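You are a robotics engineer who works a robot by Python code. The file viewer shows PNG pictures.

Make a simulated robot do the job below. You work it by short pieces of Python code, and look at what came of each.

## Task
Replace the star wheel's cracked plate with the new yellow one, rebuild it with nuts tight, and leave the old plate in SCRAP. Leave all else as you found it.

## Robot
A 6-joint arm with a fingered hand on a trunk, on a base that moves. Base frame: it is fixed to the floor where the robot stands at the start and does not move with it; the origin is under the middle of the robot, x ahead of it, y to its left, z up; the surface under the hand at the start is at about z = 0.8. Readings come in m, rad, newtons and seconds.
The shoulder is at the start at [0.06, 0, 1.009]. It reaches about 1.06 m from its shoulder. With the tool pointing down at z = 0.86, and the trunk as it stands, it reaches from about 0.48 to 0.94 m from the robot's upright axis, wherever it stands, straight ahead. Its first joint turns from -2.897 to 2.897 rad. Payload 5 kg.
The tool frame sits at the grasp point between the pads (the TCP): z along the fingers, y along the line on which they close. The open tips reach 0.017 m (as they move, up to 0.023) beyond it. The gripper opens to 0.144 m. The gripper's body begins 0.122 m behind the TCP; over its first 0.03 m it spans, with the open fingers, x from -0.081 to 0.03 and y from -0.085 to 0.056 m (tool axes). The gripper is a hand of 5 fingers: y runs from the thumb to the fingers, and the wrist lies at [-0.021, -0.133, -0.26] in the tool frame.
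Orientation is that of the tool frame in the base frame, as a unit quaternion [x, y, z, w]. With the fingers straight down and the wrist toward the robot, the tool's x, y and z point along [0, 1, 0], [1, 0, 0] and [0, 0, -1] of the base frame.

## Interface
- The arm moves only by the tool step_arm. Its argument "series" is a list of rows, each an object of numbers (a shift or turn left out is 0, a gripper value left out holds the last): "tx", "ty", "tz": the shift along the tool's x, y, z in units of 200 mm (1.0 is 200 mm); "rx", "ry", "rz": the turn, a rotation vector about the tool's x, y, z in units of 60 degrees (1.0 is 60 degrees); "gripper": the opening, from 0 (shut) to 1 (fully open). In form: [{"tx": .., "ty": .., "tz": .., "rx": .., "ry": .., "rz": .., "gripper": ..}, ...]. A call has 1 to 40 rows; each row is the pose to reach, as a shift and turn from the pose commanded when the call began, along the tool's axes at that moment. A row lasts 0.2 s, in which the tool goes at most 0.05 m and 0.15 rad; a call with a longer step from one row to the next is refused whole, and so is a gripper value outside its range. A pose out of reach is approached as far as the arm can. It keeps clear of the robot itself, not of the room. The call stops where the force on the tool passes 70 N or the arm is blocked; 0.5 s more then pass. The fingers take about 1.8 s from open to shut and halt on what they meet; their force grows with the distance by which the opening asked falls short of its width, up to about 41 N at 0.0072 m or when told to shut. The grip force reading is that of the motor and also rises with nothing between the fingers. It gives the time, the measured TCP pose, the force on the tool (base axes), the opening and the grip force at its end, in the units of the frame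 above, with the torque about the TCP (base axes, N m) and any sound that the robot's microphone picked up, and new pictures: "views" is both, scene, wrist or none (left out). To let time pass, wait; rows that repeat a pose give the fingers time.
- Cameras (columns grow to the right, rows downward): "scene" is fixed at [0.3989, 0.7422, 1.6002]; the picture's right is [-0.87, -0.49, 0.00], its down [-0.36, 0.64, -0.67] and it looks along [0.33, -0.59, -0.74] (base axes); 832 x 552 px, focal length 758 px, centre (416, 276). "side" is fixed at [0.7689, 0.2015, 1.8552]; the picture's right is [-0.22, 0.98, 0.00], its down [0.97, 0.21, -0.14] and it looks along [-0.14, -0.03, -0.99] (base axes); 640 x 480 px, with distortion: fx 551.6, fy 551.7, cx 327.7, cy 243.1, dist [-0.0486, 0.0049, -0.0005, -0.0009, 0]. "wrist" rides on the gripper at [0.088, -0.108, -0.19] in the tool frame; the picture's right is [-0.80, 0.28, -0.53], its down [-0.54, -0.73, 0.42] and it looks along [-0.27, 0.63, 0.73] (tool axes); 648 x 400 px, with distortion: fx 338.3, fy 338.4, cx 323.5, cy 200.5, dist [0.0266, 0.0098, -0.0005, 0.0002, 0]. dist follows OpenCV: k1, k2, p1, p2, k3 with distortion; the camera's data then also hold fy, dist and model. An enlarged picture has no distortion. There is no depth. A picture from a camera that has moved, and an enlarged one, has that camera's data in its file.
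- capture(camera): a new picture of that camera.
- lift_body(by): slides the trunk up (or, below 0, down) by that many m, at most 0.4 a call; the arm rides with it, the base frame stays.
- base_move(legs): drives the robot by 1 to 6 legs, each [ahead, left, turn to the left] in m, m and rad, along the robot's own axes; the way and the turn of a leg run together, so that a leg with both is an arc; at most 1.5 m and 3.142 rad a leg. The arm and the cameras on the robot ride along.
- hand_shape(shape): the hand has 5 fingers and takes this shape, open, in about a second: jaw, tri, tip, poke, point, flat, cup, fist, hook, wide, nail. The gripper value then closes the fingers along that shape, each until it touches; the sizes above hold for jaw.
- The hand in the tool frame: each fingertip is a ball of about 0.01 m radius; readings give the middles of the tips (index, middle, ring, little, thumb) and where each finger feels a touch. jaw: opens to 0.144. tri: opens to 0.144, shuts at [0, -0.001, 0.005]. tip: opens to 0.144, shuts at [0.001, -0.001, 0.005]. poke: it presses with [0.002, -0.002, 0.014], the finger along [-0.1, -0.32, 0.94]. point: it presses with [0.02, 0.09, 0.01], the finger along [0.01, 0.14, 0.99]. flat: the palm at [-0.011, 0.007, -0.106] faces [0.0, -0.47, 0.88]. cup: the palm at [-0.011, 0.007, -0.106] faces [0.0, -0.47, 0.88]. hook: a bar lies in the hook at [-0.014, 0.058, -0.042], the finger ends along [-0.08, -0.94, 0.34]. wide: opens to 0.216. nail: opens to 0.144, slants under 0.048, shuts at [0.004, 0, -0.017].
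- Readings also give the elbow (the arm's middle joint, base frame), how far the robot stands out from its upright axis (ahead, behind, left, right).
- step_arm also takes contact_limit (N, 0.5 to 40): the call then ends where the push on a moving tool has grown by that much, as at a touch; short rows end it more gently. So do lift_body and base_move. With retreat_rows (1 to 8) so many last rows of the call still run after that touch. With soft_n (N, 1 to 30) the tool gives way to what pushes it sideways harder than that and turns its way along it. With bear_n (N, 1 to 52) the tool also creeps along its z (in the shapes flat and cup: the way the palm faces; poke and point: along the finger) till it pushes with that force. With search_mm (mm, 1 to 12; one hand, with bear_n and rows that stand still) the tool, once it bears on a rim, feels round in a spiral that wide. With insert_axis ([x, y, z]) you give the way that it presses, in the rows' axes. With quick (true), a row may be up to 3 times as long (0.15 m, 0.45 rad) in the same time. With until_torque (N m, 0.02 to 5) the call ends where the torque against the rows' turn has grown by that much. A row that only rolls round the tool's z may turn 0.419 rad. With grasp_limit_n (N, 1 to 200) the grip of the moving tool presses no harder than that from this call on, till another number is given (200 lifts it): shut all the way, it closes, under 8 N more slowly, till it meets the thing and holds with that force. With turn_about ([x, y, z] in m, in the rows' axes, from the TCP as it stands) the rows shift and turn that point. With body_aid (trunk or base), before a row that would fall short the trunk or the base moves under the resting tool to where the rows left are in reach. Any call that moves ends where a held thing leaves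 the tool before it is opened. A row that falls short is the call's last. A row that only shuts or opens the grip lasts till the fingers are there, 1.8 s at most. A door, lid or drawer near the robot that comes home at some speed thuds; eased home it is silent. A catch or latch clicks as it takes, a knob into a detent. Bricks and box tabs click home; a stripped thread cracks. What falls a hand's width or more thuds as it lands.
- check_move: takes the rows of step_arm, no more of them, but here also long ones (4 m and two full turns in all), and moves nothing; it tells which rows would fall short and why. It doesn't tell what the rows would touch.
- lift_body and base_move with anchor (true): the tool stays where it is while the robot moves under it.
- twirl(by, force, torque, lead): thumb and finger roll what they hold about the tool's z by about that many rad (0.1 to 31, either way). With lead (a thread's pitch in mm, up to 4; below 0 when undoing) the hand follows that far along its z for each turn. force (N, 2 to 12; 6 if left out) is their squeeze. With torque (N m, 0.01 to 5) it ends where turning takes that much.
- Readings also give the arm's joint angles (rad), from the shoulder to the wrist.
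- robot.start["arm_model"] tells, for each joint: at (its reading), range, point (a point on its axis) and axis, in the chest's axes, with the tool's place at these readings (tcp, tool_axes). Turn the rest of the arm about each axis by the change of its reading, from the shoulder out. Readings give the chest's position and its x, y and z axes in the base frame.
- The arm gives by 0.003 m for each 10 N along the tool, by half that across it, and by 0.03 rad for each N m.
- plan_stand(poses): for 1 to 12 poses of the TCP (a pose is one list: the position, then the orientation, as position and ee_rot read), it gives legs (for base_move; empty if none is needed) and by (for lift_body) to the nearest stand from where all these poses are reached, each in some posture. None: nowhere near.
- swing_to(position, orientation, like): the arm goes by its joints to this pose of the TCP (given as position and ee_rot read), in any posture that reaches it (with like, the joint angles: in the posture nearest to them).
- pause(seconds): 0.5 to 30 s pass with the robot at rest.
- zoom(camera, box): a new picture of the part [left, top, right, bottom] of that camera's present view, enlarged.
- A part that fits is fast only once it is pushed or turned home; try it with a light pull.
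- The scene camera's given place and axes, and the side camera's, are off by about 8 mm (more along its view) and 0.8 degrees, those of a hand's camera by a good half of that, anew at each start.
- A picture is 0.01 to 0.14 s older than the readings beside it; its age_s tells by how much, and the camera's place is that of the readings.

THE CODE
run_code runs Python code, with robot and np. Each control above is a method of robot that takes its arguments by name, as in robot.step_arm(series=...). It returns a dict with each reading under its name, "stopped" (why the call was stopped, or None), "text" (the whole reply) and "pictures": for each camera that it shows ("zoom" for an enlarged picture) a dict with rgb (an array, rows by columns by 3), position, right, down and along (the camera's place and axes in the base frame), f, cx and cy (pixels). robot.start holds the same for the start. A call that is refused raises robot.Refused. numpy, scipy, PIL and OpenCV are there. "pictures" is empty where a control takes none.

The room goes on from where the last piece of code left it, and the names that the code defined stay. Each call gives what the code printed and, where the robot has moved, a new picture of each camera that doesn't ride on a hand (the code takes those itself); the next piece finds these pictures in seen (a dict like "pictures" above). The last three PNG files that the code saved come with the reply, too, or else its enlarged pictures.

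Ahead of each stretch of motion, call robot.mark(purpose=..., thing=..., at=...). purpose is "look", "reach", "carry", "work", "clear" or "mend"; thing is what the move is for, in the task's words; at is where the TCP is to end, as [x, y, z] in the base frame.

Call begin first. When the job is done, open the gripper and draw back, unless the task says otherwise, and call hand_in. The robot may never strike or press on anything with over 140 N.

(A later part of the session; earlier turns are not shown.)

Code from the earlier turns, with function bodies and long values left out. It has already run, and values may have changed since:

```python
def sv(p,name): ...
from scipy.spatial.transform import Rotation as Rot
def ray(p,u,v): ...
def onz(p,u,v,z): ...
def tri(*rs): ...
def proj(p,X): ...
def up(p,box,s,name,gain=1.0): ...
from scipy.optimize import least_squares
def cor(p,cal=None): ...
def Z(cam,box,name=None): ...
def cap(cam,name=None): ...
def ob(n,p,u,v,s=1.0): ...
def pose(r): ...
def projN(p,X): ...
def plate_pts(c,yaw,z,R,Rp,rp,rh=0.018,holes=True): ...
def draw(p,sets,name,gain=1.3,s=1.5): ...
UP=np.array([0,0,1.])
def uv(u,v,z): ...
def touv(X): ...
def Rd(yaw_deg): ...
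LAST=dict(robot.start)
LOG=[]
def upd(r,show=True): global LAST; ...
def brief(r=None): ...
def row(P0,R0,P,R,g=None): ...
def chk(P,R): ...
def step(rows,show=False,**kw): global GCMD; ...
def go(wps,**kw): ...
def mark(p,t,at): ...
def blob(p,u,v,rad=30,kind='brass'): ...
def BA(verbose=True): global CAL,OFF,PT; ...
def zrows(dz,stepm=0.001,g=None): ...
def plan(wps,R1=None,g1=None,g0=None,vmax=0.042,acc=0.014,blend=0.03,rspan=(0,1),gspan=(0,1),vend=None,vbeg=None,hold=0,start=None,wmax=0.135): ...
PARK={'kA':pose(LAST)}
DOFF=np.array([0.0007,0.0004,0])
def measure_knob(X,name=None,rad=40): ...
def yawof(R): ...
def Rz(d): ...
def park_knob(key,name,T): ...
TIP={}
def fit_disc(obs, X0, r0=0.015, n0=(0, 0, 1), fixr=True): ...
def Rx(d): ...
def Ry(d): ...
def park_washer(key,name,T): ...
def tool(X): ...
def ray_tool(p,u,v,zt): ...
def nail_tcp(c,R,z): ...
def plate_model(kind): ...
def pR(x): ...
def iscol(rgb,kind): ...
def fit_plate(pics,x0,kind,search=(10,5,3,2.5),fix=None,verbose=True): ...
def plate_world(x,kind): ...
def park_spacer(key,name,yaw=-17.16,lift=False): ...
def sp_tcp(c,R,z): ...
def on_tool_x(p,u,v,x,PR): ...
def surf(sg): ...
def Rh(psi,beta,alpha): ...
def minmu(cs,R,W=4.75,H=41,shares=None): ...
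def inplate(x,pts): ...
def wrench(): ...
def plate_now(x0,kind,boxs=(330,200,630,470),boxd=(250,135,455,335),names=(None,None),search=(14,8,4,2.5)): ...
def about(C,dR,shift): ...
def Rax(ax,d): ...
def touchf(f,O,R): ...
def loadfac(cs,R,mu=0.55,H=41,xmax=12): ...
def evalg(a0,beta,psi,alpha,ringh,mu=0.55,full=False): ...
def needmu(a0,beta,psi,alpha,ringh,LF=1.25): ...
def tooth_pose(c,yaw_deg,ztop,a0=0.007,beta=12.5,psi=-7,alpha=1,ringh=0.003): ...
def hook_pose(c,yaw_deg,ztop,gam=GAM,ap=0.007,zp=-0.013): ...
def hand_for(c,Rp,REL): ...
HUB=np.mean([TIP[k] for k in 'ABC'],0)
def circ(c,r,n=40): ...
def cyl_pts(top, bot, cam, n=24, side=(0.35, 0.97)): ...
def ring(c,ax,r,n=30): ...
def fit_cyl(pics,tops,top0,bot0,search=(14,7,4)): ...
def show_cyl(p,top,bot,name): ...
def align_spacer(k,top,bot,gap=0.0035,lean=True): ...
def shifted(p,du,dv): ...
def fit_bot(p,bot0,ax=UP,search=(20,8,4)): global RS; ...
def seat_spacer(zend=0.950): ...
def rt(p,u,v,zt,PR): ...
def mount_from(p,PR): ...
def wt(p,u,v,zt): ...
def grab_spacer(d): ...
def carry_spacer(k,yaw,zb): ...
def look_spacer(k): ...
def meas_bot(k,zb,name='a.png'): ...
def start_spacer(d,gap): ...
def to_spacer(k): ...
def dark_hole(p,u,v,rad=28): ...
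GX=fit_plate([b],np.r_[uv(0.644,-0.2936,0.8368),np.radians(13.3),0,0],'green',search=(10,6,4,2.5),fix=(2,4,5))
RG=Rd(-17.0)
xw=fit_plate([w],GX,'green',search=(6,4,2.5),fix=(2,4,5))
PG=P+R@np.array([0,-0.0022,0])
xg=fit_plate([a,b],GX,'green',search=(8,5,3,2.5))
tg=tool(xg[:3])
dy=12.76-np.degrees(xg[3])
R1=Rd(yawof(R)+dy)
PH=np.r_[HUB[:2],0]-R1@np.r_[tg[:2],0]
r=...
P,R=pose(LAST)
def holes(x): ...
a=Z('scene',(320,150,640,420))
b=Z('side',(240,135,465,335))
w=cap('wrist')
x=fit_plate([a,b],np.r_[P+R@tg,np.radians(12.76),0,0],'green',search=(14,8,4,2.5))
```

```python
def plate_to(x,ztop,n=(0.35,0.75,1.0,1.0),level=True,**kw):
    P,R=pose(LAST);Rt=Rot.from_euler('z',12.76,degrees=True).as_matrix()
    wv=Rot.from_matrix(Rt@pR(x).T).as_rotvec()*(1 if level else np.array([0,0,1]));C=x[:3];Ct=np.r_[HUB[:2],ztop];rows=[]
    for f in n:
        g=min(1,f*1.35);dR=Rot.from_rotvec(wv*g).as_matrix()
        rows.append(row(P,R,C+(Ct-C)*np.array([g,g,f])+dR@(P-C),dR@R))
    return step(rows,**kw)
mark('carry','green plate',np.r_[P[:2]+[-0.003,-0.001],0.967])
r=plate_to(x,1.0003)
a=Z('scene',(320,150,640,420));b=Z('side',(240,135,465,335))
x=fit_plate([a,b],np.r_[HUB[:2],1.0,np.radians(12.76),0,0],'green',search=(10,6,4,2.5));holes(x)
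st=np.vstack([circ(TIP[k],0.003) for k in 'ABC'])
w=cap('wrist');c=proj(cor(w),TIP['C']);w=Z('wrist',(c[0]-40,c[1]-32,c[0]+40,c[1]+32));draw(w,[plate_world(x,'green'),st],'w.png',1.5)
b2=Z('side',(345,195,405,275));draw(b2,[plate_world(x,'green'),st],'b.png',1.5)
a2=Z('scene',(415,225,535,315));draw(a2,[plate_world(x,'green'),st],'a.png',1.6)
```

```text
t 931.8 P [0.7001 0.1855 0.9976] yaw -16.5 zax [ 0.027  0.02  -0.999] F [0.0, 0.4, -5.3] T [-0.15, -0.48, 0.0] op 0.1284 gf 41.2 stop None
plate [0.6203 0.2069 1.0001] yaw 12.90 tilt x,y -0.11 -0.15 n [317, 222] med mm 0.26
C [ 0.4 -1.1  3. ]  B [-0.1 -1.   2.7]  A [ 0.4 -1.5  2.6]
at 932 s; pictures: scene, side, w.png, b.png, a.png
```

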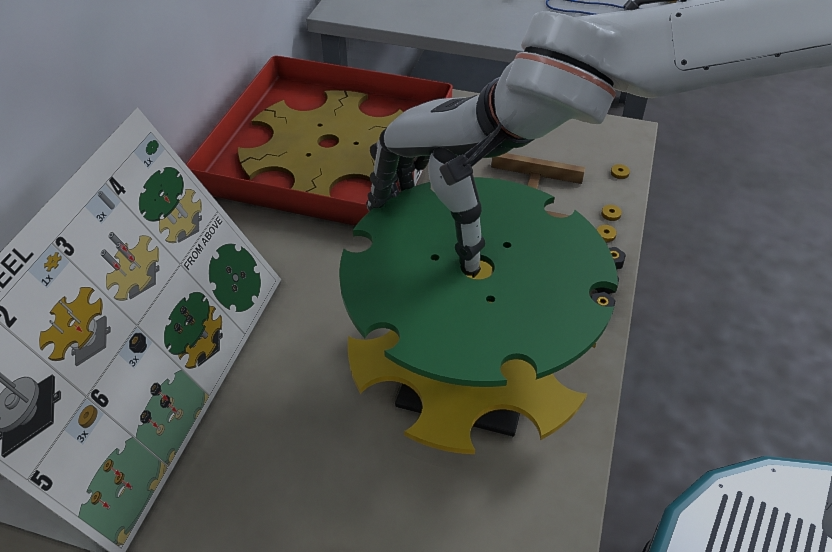

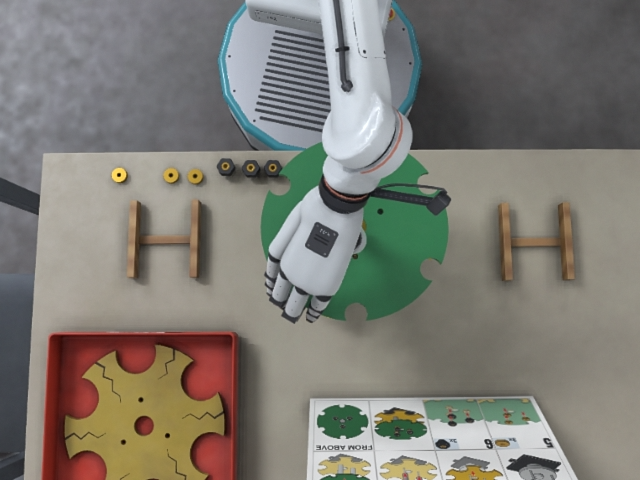

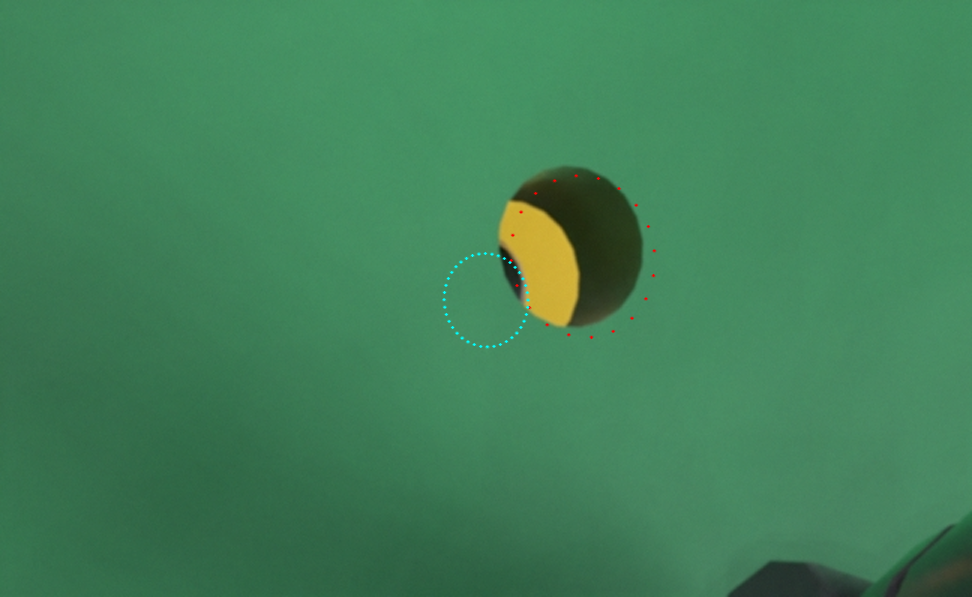

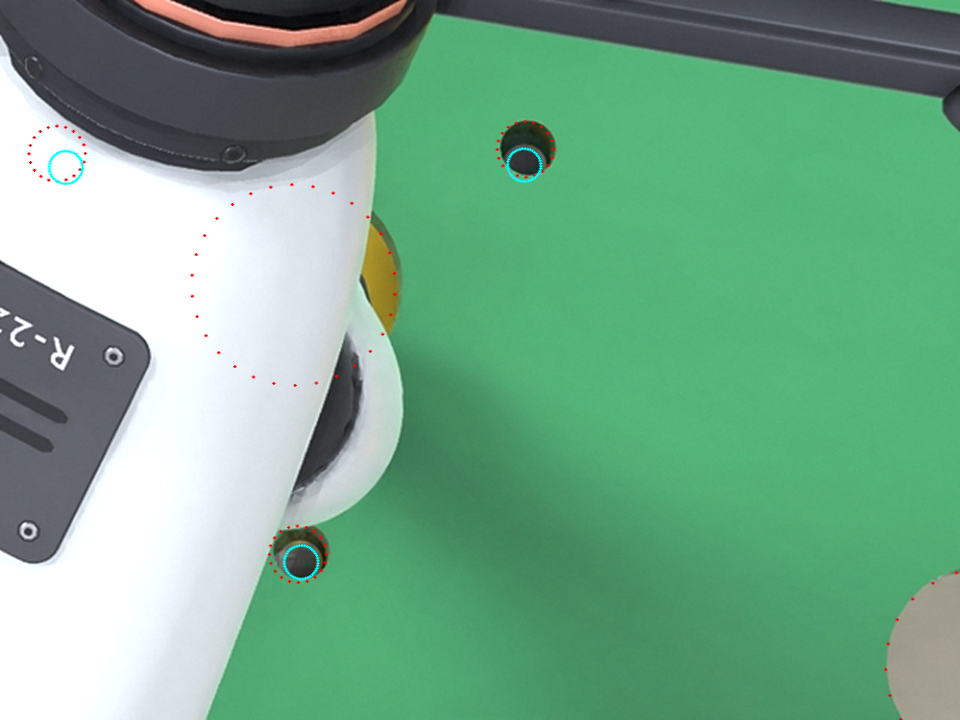

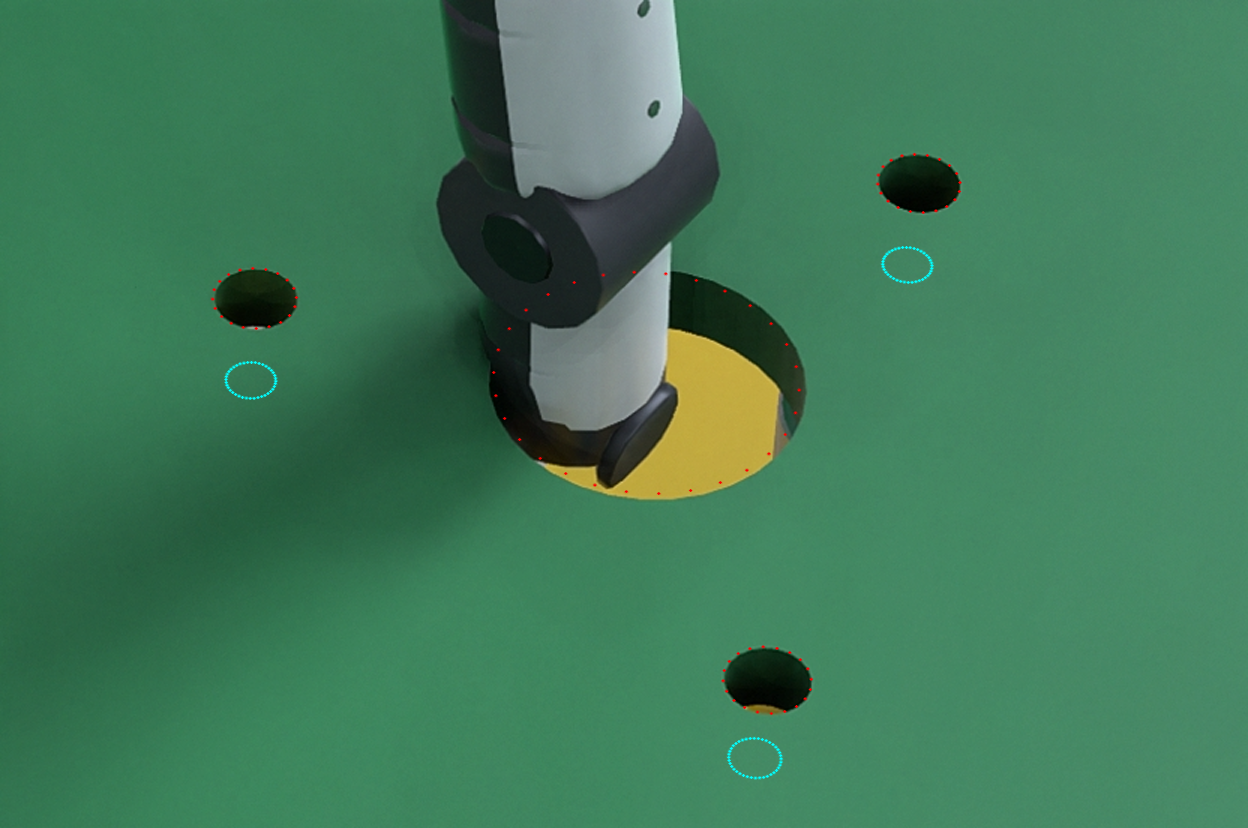

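```python
P,R=pose(LAST);d=np.array([-0.0002,0.0011,0])
mark('carry','green plate',np.r_[P[:2]+d[:2],0.968])
rows=[row(P,R,P+d-UP*z,R) for z in [0.0005,0.0015,0.003,0.0045,0.006,0.008,0.011,0.014,0.016,0.019,0.023,0.026,0.028,0.030,0.0315]]
r=step(rows,contact_limit=6,show=True)
a=Z('scene',(320,150,640,420));b=Z('side',(240,135,465,335))
x=fit_plate([a,b],np.r_[HUB[:2],r['position'][2]+0.0025,np.radians(12.76),0,0],'green',search=(10,6,4,2.5));holes(x);sv(a,'a.png')
```

```text
clock: 935.7
position: [0.6996, 0.1864, 0.9678]
ee_rot: [0.801, 0.599, 0.012, -0.003]
ft_force: [0.7, -0.3, -5.1]
wrist_torque: [-0.21, -0.34, 0.04]
opening: 0.1285
grip_force: 41.2
shape: jaw
fingertips: [[0.0078, 0.0754, 0.0063], [-0.0171, 0.0705, 0.0066], [-0.0391, 0.07, 0.0014], [-0.0606, 0.0708, -0.0211], [0.0011, -0.0708, 0.0053]]
touch: [[0.0062, 0.0662, -0.0006], [-0.0131, 0.064, 0.0055], [-0.0376, 0.0632, 0.001], -, [0.0002, -0.0636, 0.0002]]
joint angles: [-0.377, 0.293, 0.0, 1.639, -0.791, 0.859, 0.777]
elbow: [0.1906, 0.0495, 1.3368]
joints allow a turn about the tool's z of: [1.571, -0.524]
trunk travel left (down, up): [-0.418, 0.172]
robot x, y, heading: [-0.0038, 0.0039, 0.002]
stands out: [0.798, 0.319, 0.321, 0.319]
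chest position: [0.0018, 0.0011, 1.0084]
chest axes: [[1.0, 0.0, -0.0014], [0.0, 1.0, -0.001], [0.0014, 0.001, 1.0]]
stopped in row 15: the force on the tool changed by as much as was asked; the commanded pose now lies on the row's line, as far along as the tool got
plate [0.62  0.208 0.972] yaw 12.40 tilt x,y 0.20 0.24 n [306, 216] med mm 0.26
C [  0.   -0.4 -25.3]  B [ -0.2   0.4 -24.9]  A [ -0.5  -0.3 -25.6]
at 936 s; pictures: scene, side, a.png
```

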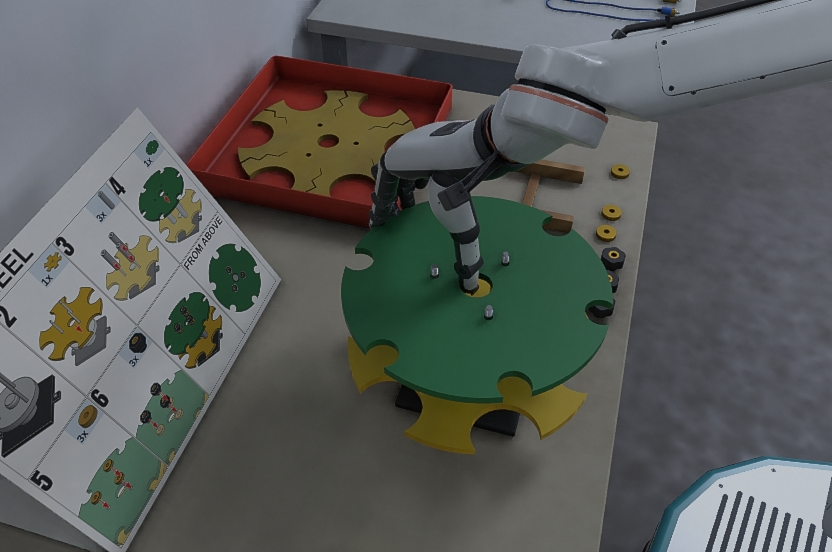

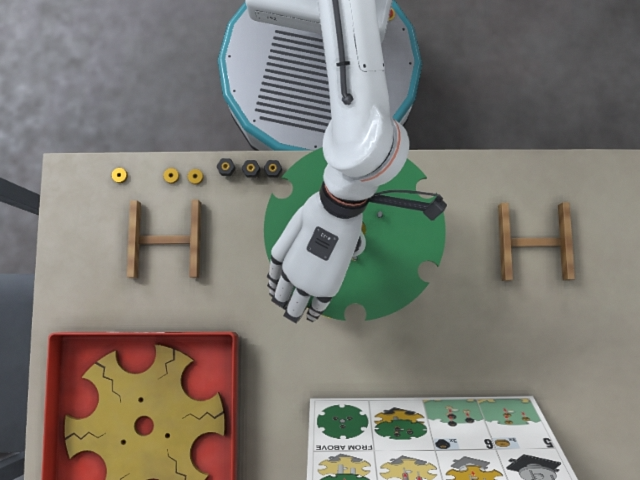

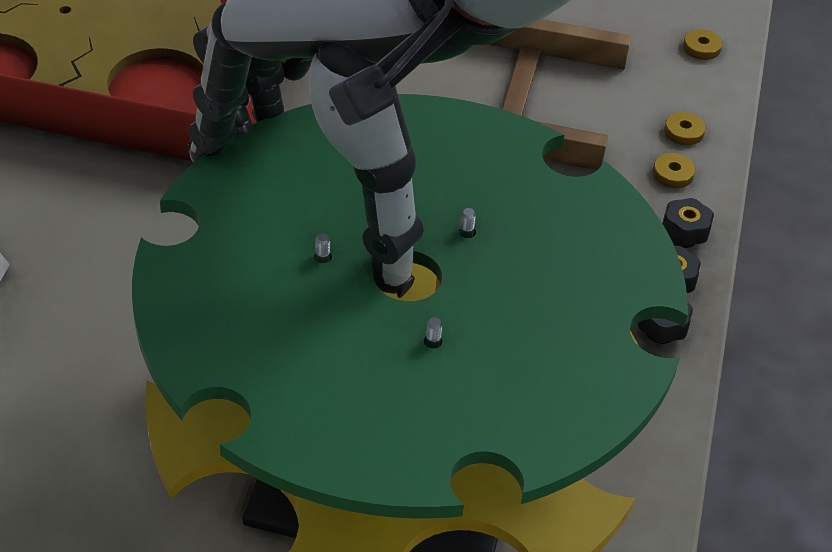

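```python
b=Z('side',(100,140,220,220),'b.png');a=Z('scene',(575,155,655,255),'a.png')
WSH={}
for k,(u_,v_) in zip('CBA',[(0.515,-0.39),(0.515,-0.29),(0.515,-0.245)]):
    X0=uv(u_,v_,0.811)
    pb,eb=blob(b,*proj(cor(b),X0),rad=70);hb=dark_hole(b,*pb,rad=22)
    ha=dark_hole(a,*proj(cor(a),X0),rad=30)
    X,e=tri(ray(cor(b),*hb),ray(cor(a),*ha));print(k,hb.round(1),ha.round(1),X.round(4),np.round(e,4),onz(cor(b),*hb,0.811).round(4))
    WSH[k]=onz(cor(b),*hb,0.811)
for L in LOG:
    if L.get('shape')=='nail' and L['grip_force']>2: print(L['clock'],L['position'],L['opening'],L['grip_force'],L['fingertips'][0],L['fingertips'][4],[t for t in (L.get('touch') or []) if t])
```

```text
C [101.8 212.4] [446.1  81.1] [ 0.5844 -0.2682  0.8111] [0.0001 0.0001] [ 0.5843 -0.2682  0.811 ]
B [378.8 215.2] [398.9 308. ] [ 0.5631 -0.1666  0.811 ] [0.0001 0.0001] [ 0.5632 -0.1666  0.811 ]
A [507.2 220.2] [369.3 421.5] [ 0.5547 -0.1192  0.811 ] [0.0001 0.0001] [ 0.5548 -0.1192  0.811 ]
567.2 [0.6066, 0.1617, 0.9672] 0.0207 5.7 [0.0043, 0.0192, -0.0162] [0.0028, -0.0229, -0.0181] [[0.0001, 0.014, -0.0081], [0.0033, -0.0151, -0.0101]]
568.4 [0.6063, 0.1611, 0.9934] 0.0195 2.8 [0.0041, 0.0188, -0.0165] [0.0033, -0.024, -0.0181] [[0.0011, 0.0118, -0.0058], [-0.0006, -0.0157, -0.0076]]
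569.0 [0.6072, 0.1615, 0.9932] 0.019 2.8 [0.0041, 0.0188, -0.0165] [0.0035, -0.0232, -0.0178] [[0.0008, 0.0117, -0.0063], [-0.0005, -0.0146, -0.0068]]
573.1 [0.5545, -0.1245, 0.8123] 0.0175 2.7 [0.0042, 0.0176, -0.0145] [0.0035, -0.0232, -0.0178] [[0.0011, 0.0127, -0.005], [-0.0014, -0.0146, -0.0071]]
590.9 [0.5896, 0.2446, 0.9633] 0.0235 4.8 [0.004, 0.0209, -0.0159] [0.0034, -0.0252, -0.0179] [[0.0023, 0.0145, -0.0087], [-0.0013, -0.0177, -0.0094]]
592.1 [0.589, 0.2453, 0.9921] 0.0215 2.8 [0.0043, 0.0197, -0.0163] [0.0035, -0.0237, -0.0163] [[-0.0001, 0.0129, -0.0082], [0.0001, -0.0162, -0.0085]]
597.9 [0.5675, -0.1679, 0.8017] 0.0198 3.2 [0.0036, 0.0201, -0.0147] [0.0035, -0.0237, -0.0163] [[0.0005, 0.0129, -0.0076], [0.0022, -0.0162, -0.0072]]
599.5 [0.5673, -0.1686, 0.7996] 0.02 3.2 [0.0036, 0.0201, -0.0147] [0.0027, -0.0236, -0.0184] [[-0.0004, 0.0142, -0.0067], [0.0021, -0.016, -0.0068]]
611.1 [0.6699, 0.2168, 0.9645] 0.0211 5.4 [0.0036, 0.0178, -0.0159] [0.0026, -0.0258, -0.018] [[0.0037, 0.0107, -0.0132], [0.0036, -0.0168, -0.0149]]
612.3 [0.6702, 0.2166, 0.991] 0.0177 5.0 [0.0053, 0.017, -0.0158] [0.0027, -0.0253, -0.0167] [[0.0, 0.0101, -0.0058], [-0.0011, -0.0176, -0.0061]]
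620.8 [0.6723, 0.1819, 0.9637] 0.0236 4.7 [0.0035, 0.0203, -0.0169] [0.003, -0.024, -0.0182] [[0.0026, 0.0131, -0.0108], [0.004, -0.0173, -0.0137]]
622.1 [0.673, 0.1815, 0.9748] 0.0209 3.3 [0.0039, 0.0193, -0.0159] [0.003, -0.024, -0.0182] [[-0.0022, 0.0125, -0.0081], [-0.002, -0.0147, -0.0065]]
623.6 [0.673, 0.1815, 0.9747] 0.0201 3.2 [0.0039, 0.0193, -0.0159] [0.0039, -0.0247, -0.018] [[-0.0003, 0.0119, -0.0071], [-0.0013, -0.0159, -0.007]]
631.6 [0.6676, 0.1703, 0.9625] 0.0229 5.3 [0.0038, 0.0198, -0.0166] [0.0029, -0.0253, -0.018] [[0.0019, 0.0125, -0.0127], [0.0008, -0.0175, -0.0103]]
632.6 [0.6681, 0.1704, 0.9839] 0.0205 3.4 [0.0046, 0.0197, -0.0155] [0.003, -0.0239, -0.0179] [[-0.0008, 0.0138, -0.0077], [-0.0011, -0.0154, -0.0081]]
637.9 [0.5904, -0.264, 0.8152] 0.0188 4.7 [0.0044, 0.0188, -0.0149] [0.0036, -0.0238, -0.0172] [[-0.0002, 0.0134, -0.0073], [-0.0006, -0.0162, -0.0074]]
641.3 [0.5898, -0.2649, 0.7979] 0.0188 5.1 [0.0044, 0.0188, -0.0149] [0.0034, -0.0227, -0.0168] [[-0.0004, 0.014, -0.0088], [-0.0015, -0.0148, -0.0081]]
at 936 s; pictures: b.png, a.png
```

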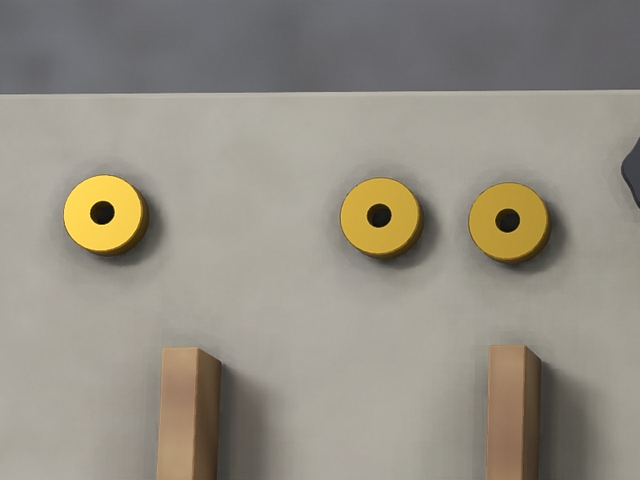

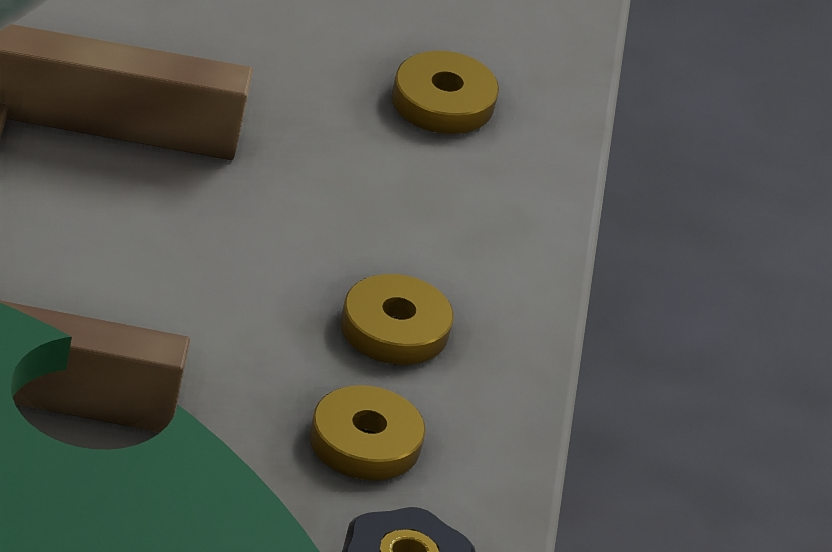

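```python
P,R=pose(LAST)
mark('clear','green plate',P+UP*0.05)
r=step([{'gripper':1.0}])
P,R=pose(LAST)
RN=Rd(-17.16)@Rx(-1.5)
T=nail_tcp(WSH['C']+np.r_[DOFF[:2],0],RN,0.796);print(T)
mark('reach','washer',T)
r=go([np.r_[P[:2],1.025],uv(0.585,-0.25,1.005),np.r_[T[:2],0.92],np.r_[T[:2],0.862]],R1=RN,vmax=0.045,blend=[0.025,0.08,0.04],rspan=(0.15,0.8),vbeg=(0.015,0.012))
r=upd(robot.hand_shape(shape='nail'),False);GCMD=1.0;brief()
r=go([np.r_[T[:2],0.828]],R1=RN,g1=0.042/0.144,vmax=0.005,acc=0.003,gspan=(0,0.9),hold=1)
print(r['fingertips'])
w=Z('wrist',(220,180,420,350),'w.png');a=Z('scene',(560,110,680,210),'a.png')
```

```text
t 940.8 P [0.6997 0.1864 0.9675] yaw -16.4 zax [ 0.019  0.022 -1.   ] F [-0.3, 0.0, 0.4] T [0.02, -0.04, 0.0] op 0.1356 gf 0.1 stop None
[ 0.58793322 -0.26509261  0.796     ]
t 945.7 P [ 0.588  -0.2644  0.8621] yaw -17.1 zax [ 0.025 -0.004 -1.   ] F [-0.3, -0.1, -0.6] T [-0.02, -0.01, -0.04] op 0.1356 gf 0.0 stop None
t 947.0 P [ 0.588  -0.2644  0.8624] yaw -17.2 zax [ 0.026 -0.005 -1.   ] F [0.5, -0.1, -0.5] T [-0.01, 0.03, -0.02] op 0.1294 gf 0.1 stop None
t 949.7 P [ 0.5884 -0.2668  0.8285] yaw -17.1 zax [ 0.032 -0.009 -0.999] F [-0.7, 0.1, 0.4] T [0.0, 0.01, 0.0] op 0.038 gf 0.0 stop None
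[[0.003, 0.0283, -0.0175], [-0.0118, -0.0046, -0.0689], [-0.035, -0.0096, -0.0798], [-0.0511, -0.0121, -0.0889], [0.0023, -0.0287, -0.0164]]
at 950 s; pictures: scene, side, w.png, a.png
```

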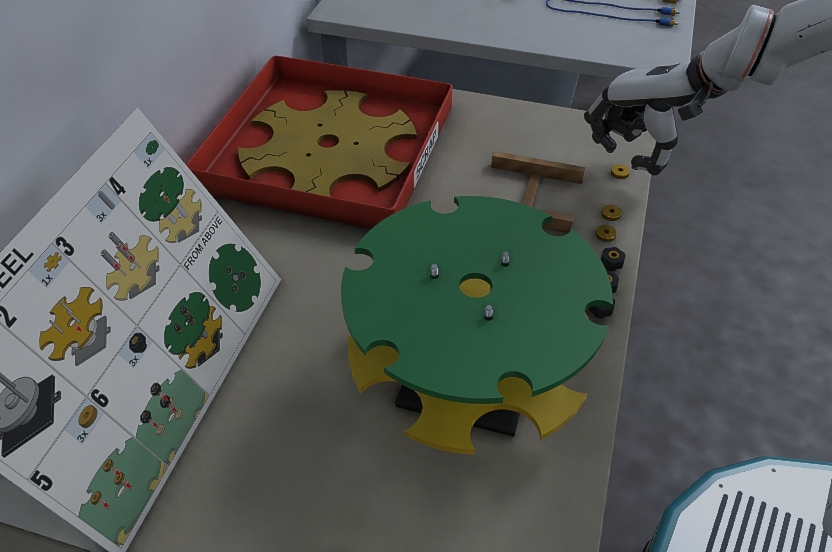

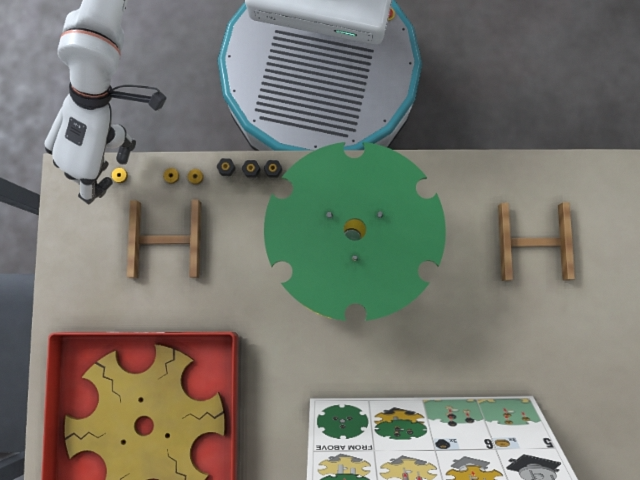

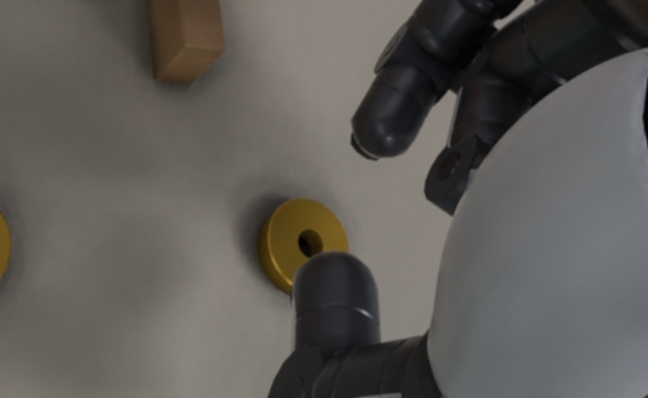

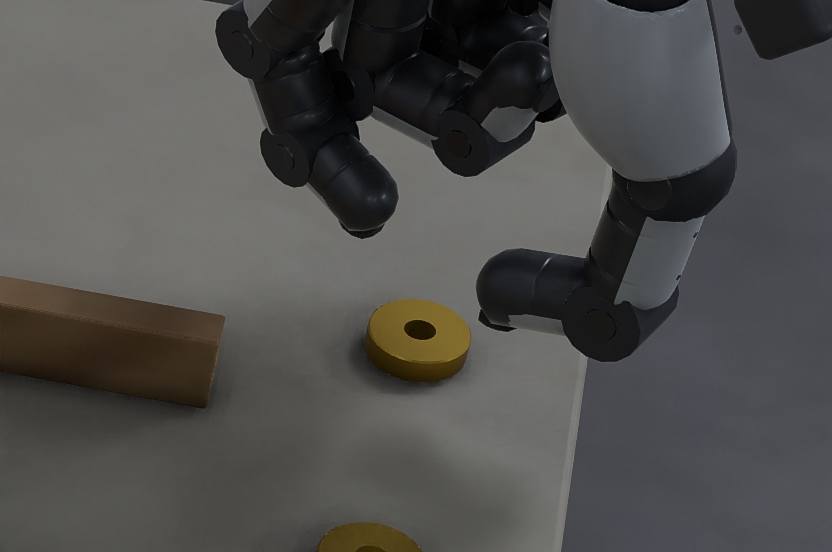

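```python
P,R=pose(LAST)
wz=Z('wrist',(290,225,398,292),'w.png')
WT=wt(wz,291,271,-0.0145);print('target',WT)
now=wt(w,310.5,243.5,P[2]-0.8098);print('now',now,'by reading',tool(WSH['C']))
fin=now-R.T@np.array([0,0,-(P[2]-0.7955)]);print('at standing',fin, 'shift',fin-WT)
```

```text
target [-0.0027 -0.     -0.0145]
now [-0.0038 -0.0001  0.0187] by reading [-0.0026 -0.0041  0.0174]
at standing [-0.003779    0.00098239 -0.01428224] shift [-0.001079    0.00098239  0.00021776]
at 950 s; pictures: w.png
```

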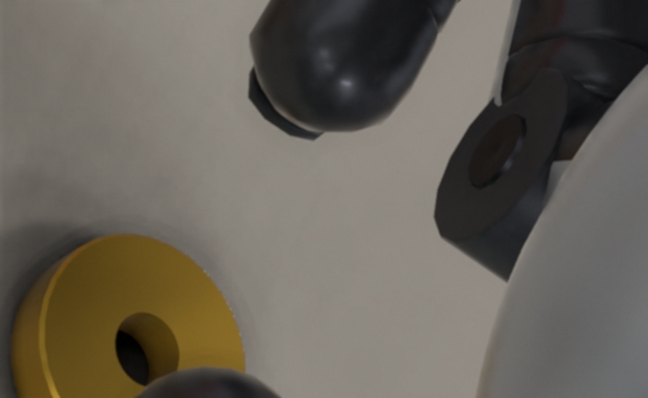

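```python
def stand_nails(d,zs=0.7955):
    P,R=pose(LAST);T=P+R@np.array([d[0],d[1],0]);T[2]=zs+0.003
    mark('reach','washer',np.r_[T[:2],zs])
    r=go([np.r_[T[:2],zs+0.016],T],vmax=0.008,acc=0.003,blend=0.004,vend=(0.006,0.003))
    r=step([{}]*5,bear_n=3)
    wz=Z('wrist',(290,225,398,292),'w.png')
    h=dark_hole(wz,291,271,rad=60);print(h,wt(wz,*h,-0.0145),r['fingertips'][0],r['fingertips'][4],r.get('touch'))
    return r,wz
r,wz=stand_nails((-0.0005,0.0005))
a=Z('scene',(570,130,670,210),'a.png')
```

```text
t 951.5 P [ 0.5884 -0.2663  0.7966] yaw -17.1 zax [ 0.032 -0.009 -0.999] F [0.7, 0.0, -0.1] T [0.0, 0.03, 0.01] op 0.0389 gf 0.0 stop None
t 953.0 P [ 0.5885 -0.265   0.7935] yaw -17.1 zax [ 0.032 -0.009 -0.999] F [0.2, -1.6, 3.9] T [0.01, 0.08, -0.02] op 0.0419 gf 0.0 stop None
[296.02921326 272.94842349] [-0.0034  0.0001 -0.0145] [0.0031, 0.0315, -0.0149] [0.0021, -0.0321, -0.0178] [None, None, None, None, [0.0023, -0.0318, -0.0064]]
at 953 s; pictures: scene, side, w.png, a.png
```

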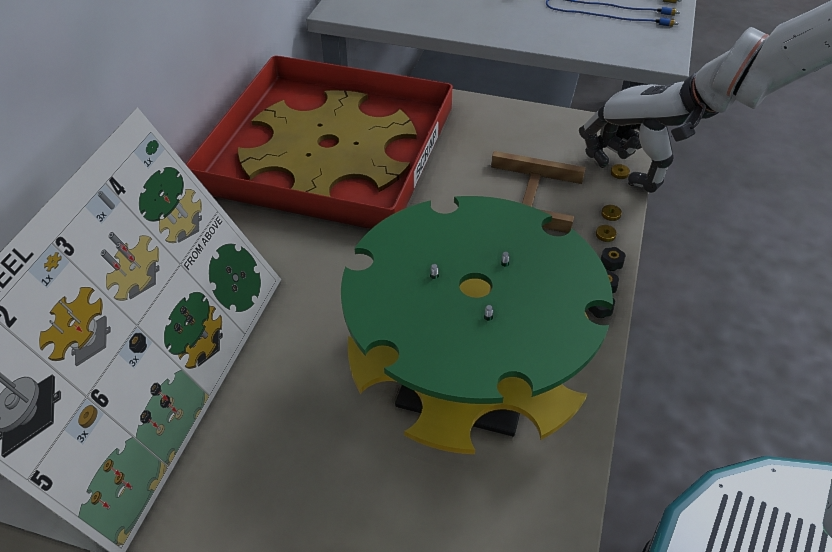

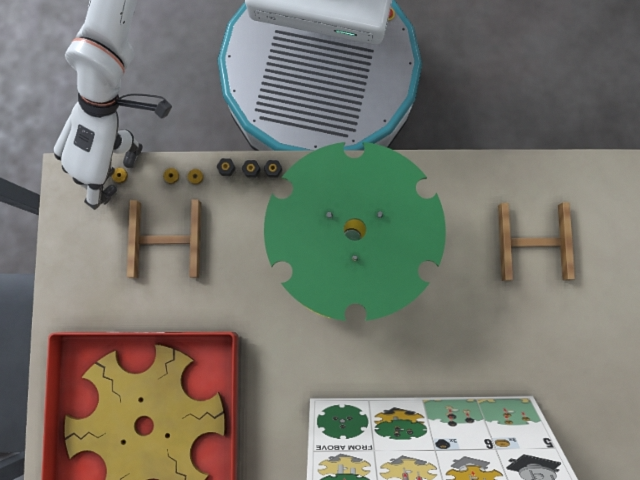

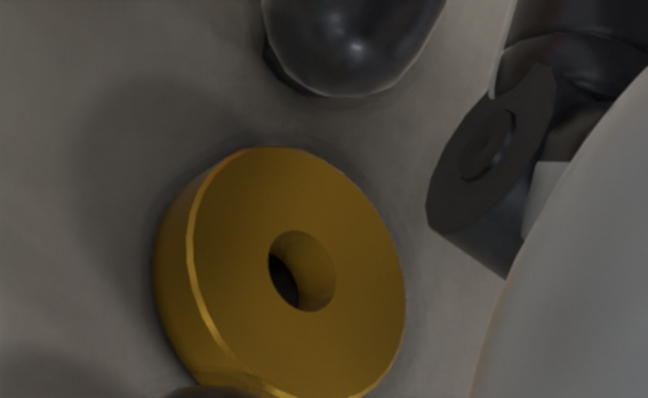

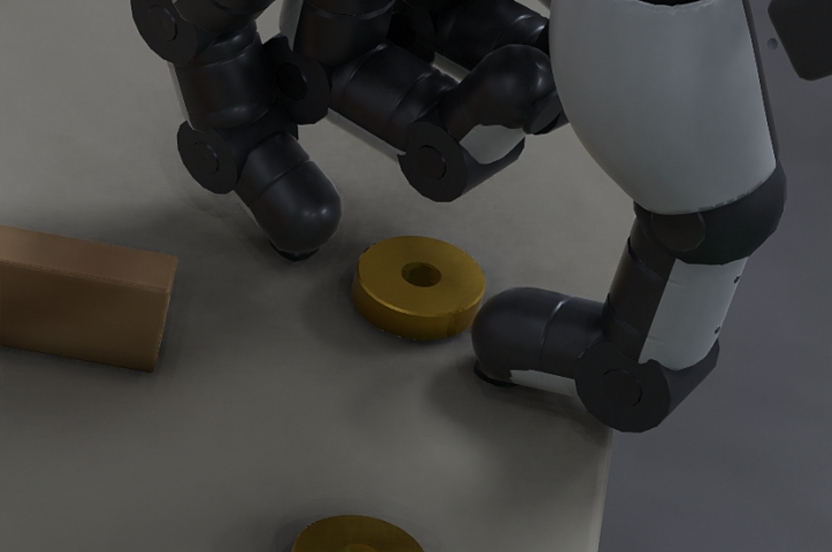

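```python
def shut_nails(dx=0.0):
    r=step([{'tx':dx/0.2,'gripper':0.0}]*8,bear_n=3,grasp_limit_n=5);print(r['fingertips'][0],r['fingertips'][4],r.get('touch'))
    return r
mark('reach','washer',pose(LAST)[0])
r=shut_nails(-0.0008)
wz=Z('wrist',(290,225,398,292),'w0.png')
if r['grip_force']>2.5 and r['opening']>0.015:
    P,R=pose(LAST);mark('carry','washer',P+UP*0.014)
    r=step(zrows(0.014,0.007));print(r['fingertips'][0],r['fingertips'][4],r.get('touch'))
wz=Z('wrist',(290,225,398,292),'w.png');a=Z('scene',(570,120,670,200),'a.png')
```

```text
t 955.1 P [ 0.589  -0.2655  0.793 ] yaw -17.1 zax [ 0.032 -0.009 -0.999] F [-0.4, 0.2, 3.2] T [0.02, 0.01, -0.03] op 0.0231 gf 4.5 stop None
[0.0034, 0.0194, -0.0169] [0.003, -0.0238, -0.0189] [[0.0038, 0.013, -0.0129], None, None, None, [-0.0007, -0.0168, -0.0109]]
t 956.1 P [ 0.5877 -0.2663  0.8074] yaw -17.1 zax [ 0.032 -0.009 -0.999] F [-0.4, 0.2, 0.3] T [-0.05, 0.02, -0.04] op 0.0206 gf 2.9 stop None
[0.0047, 0.0187, -0.0156] [0.0027, -0.0244, -0.0176] [[-0.0016, 0.0121, -0.0077], None, None, None, [-0.0016, -0.0161, -0.0082]]
at 956 s; pictures: scene, side, w0.png, w.png, a.png
```

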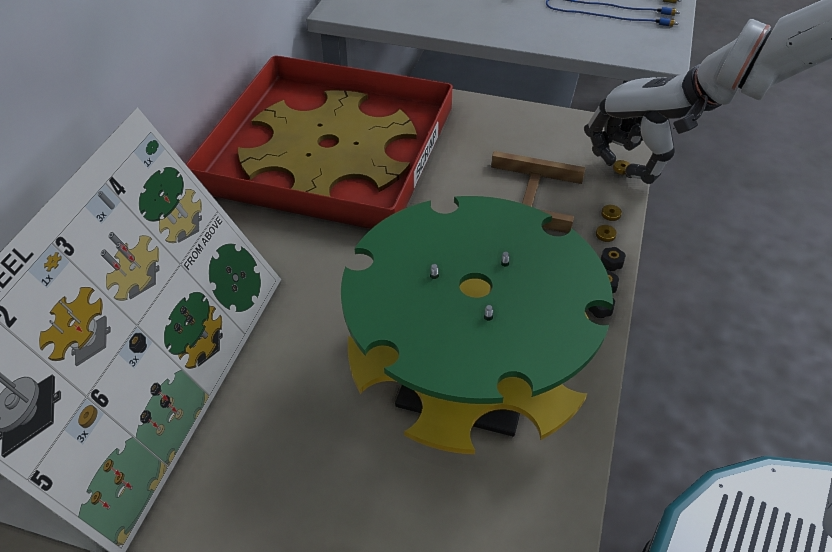

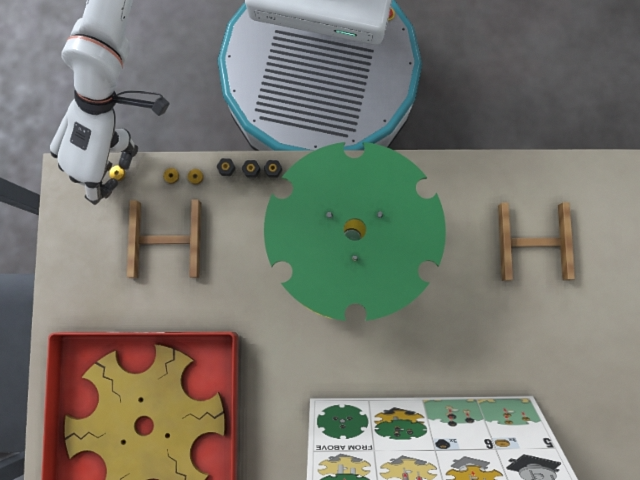

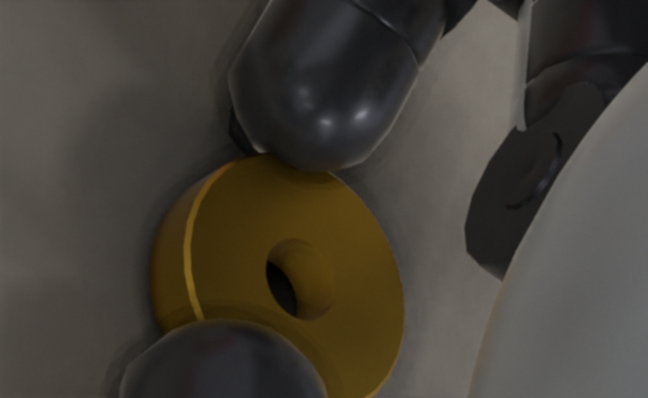

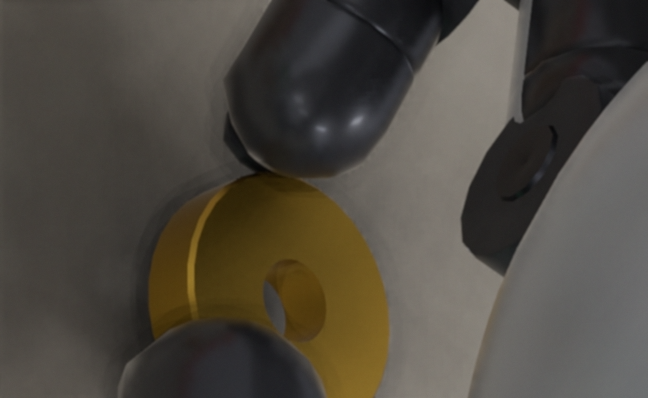

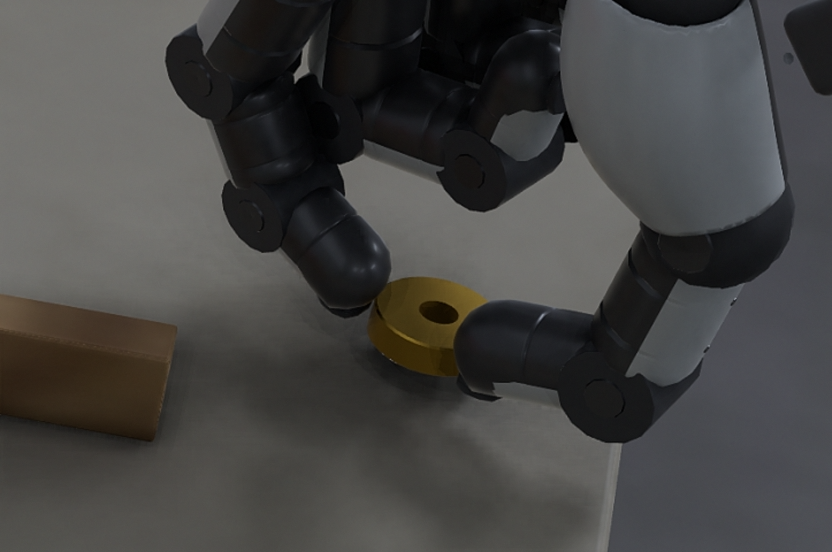

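```python
def washer_model(c,n,cam):
    # silhouette-ish points: top outer rim, top hole rim, lower outer rim on the camera side
    e1=np.cross(n,[1,0,0]);e1/=np.linalg.norm(e1);e2=np.cross(n,e1);T=np.linspace(0,2*np.pi,48,endpoint=False)
    D=np.outer(np.cos(T),e1)+np.outer(np.sin(T),e2);near=(D@(cam-c)>0.015)
    return c+0.015*D,c+0.0046*D[::2],(c-0.008*n+0.015*D)[near]
def show_w(p,c,n,name,extra=None,gain=1.6):
    o,h,l=washer_model(c,n,cor(p)['position']);draw(p,[np.vstack([o,h,l])]+([extra] if extra is not None else []),name,gain)
b=Z('side',(95,155,145,195))
P,R=pose(LAST)
ow=np.array([(225,190),(205,215),(194,255),(193,295),(196,318),(320,188),(355,228),(378,275),(388,325),(386,365)],float)
hw=np.array([(286,260),(268,275),(264,295),(275,325),(300,342),(320,333),(326,308),(312,273)],float)
oa=np.array([(372,305),(410,277),(450,280),(482,297),(380,328),(410,344),(445,349)],float)
ha=np.array([(420,310),(436,301),(459,315),(443,324)],float)
c,n,e=fit_disc([(wz,ow,0.0148),(wz,hw,0.0046),(a,oa,0.0148),(a,ha,0.0046)],P+R@np.array([-0.005,-0.002,-0.011]))
print(c,n,e,tool(c),R.T@n,np.degrees(np.arcsin((R.T@n)[:2])))
show_w(wz,c,n,'w.png');show_w(a,c,n,'a.png');show_w(b,c,n,'b.png',gain=1.0)
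```

```text
[ 0.58653693 -0.27638694  0.8145776 ] [-0.04360845 -0.0620557   0.99711955] 0.7513527238544234 [-0.01    0.0021 -0.0071] [-0.07149442  0.00926667 -0.99739795] [-4.099826   0.5309489]
at 956 s; pictures: w.png, a.png, b.png
```

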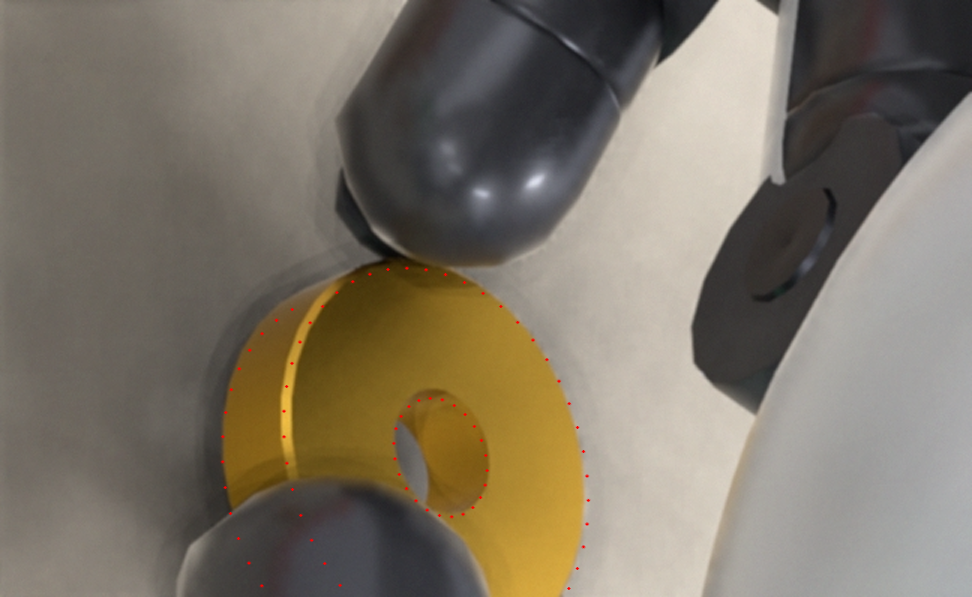

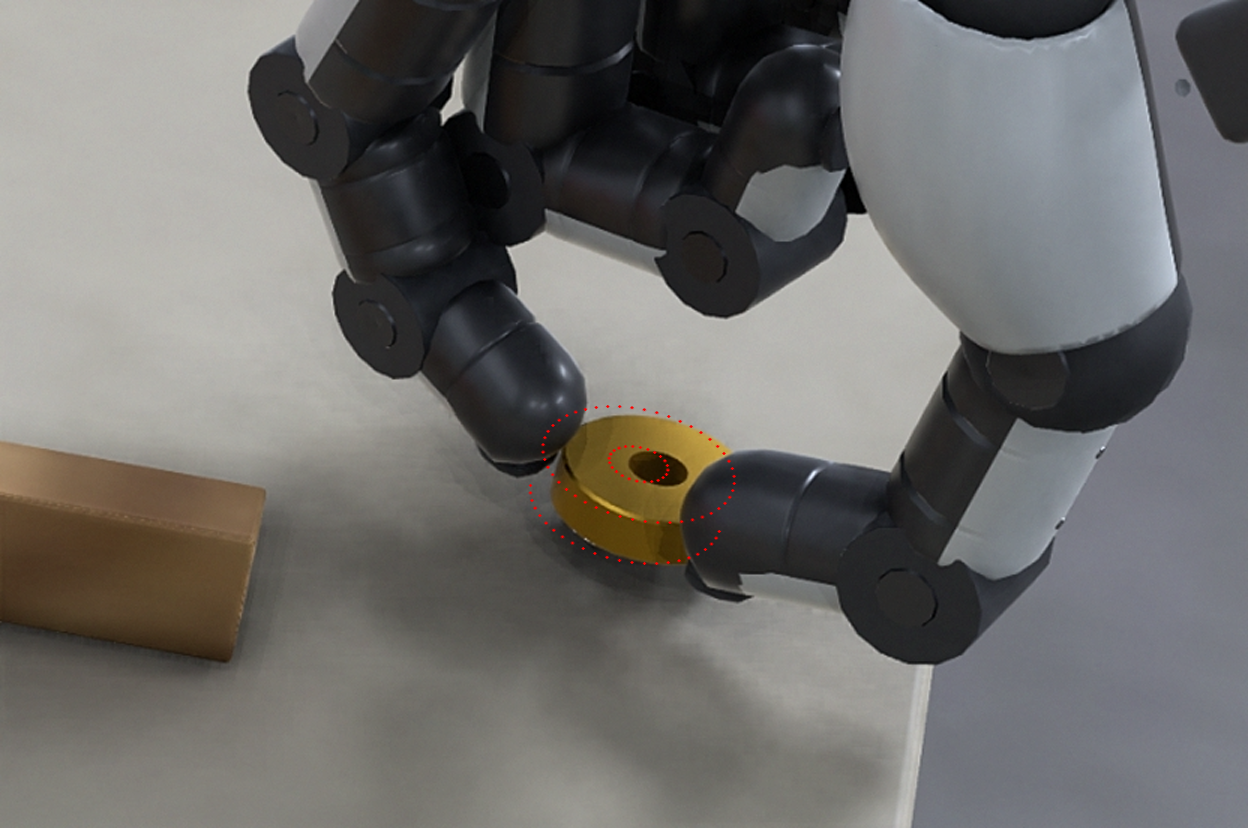

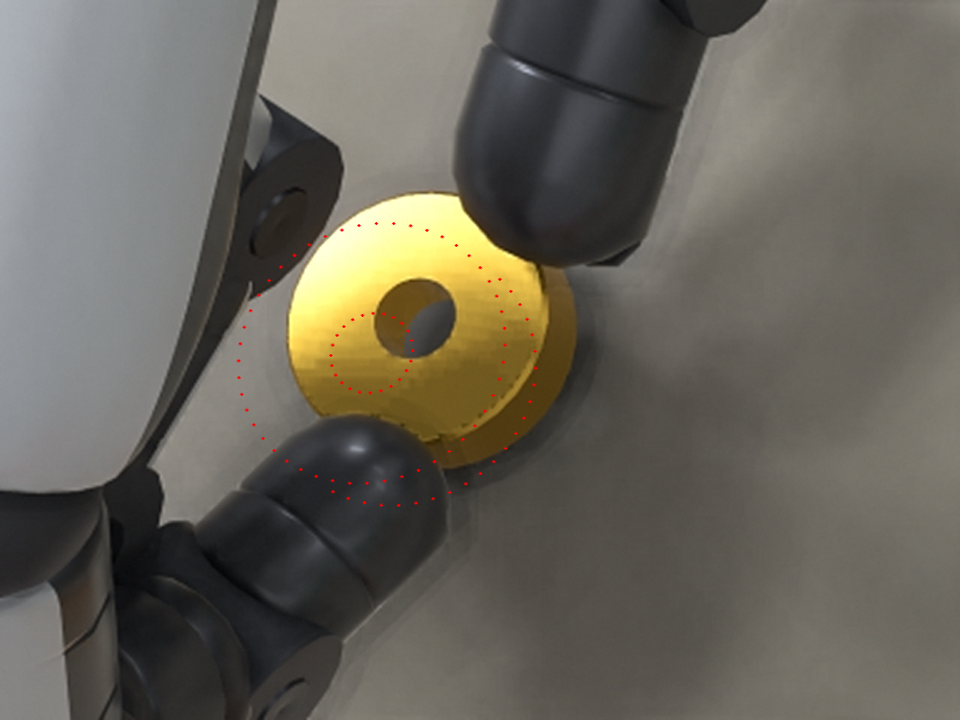

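```python
def fit_washer(obs,X0,n0=UP):
    # obs: list of (pic, [(pts, radius, depth)], free_offset)
    nf=sum(o[2] for o in obs)
    def f(x):
        n=Rot.from_rotvec([x[3],x[4],0]).apply([0,0,1]);res=[];j=5
        for p,sets,free in obs:
            q=cor(p);du=dv=0
            if free: du,dv=x[j:j+2];j+=2;res+=[du*0.002,dv*0.002]
            for pts,rad,dep in sets:
                c=x[:3]-n*dep
                for u,v in pts:
                    o,d=ray(q,u+du,v+dv);Xp=o+d*((c-o)@n)/(d@n);res.append((np.linalg.norm(Xp-c)-rad)*1000)
        return np.array(res)
    s=least_squares(f,np.r_[X0,-n0[1],n0[0],np.zeros(2*nf)],x_scale=[.001]*3+[.05]*2+[5]*2*nf,loss='soft_l1',f_scale=0.2)
    n=Rot.from_rotvec([s.x[3],s.x[4],0]).apply([0,0,1]);P,R=pose(LAST)
    print('c',s.x[:3].round(4),'n',n.round(3),'res %.2f'%np.abs(s.fun).mean(),'off',s.x[5:].round(1),'tool',tool(s.x[:3]),'tilt in tool',np.degrees(np.arcsin((R.T@n)[:2])).round(1))
    return s.x[:3],n
S15=lambda L:np.array(L,float)/1.5-0.17
ob=S15([(287,325),(305,255),(350,212),(410,193),(450,193),(290,365),(320,412),(545,290),(546,330),(525,385),(480,425)])
hb=S15([(375,322),(390,290),(420,279),(448,292),(456,315),(440,347),(410,357),(385,345)])
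lb=S15([(575,300),(576,340),(555,400),(510,445),(460,466)])
lw=S15([(223,440),(230,380),(255,325),(226,490)])
la=S15([(552,495),(570,528),(610,553),(660,565)])
c,n=fit_washer([(wz,[(ow,0.0148,0),(hw,0.0046,0),(lw,0.015,0.0075)],True),(a,[(oa,0.0148,0),(ha,0.0046,0),(la,0.015,0.0075)],False),(b,[(ob,0.0148,0),(hb,0.0046,0),(lb,0.015,0.0075)],False)],c)
show_w(a,c,n,'a.png');show_w(b,c,n,'b.png',gain=1.0)
```

```text
c [ 0.5825 -0.2707  0.819 ] n [-0.012 -0.092  0.996] res 0.26 off [-20.7  15.4] tool [-0.0057 -0.0033 -0.0118] tilt in tool [-5.2  2.8]
at 956 s; pictures: a.png, b.png
```

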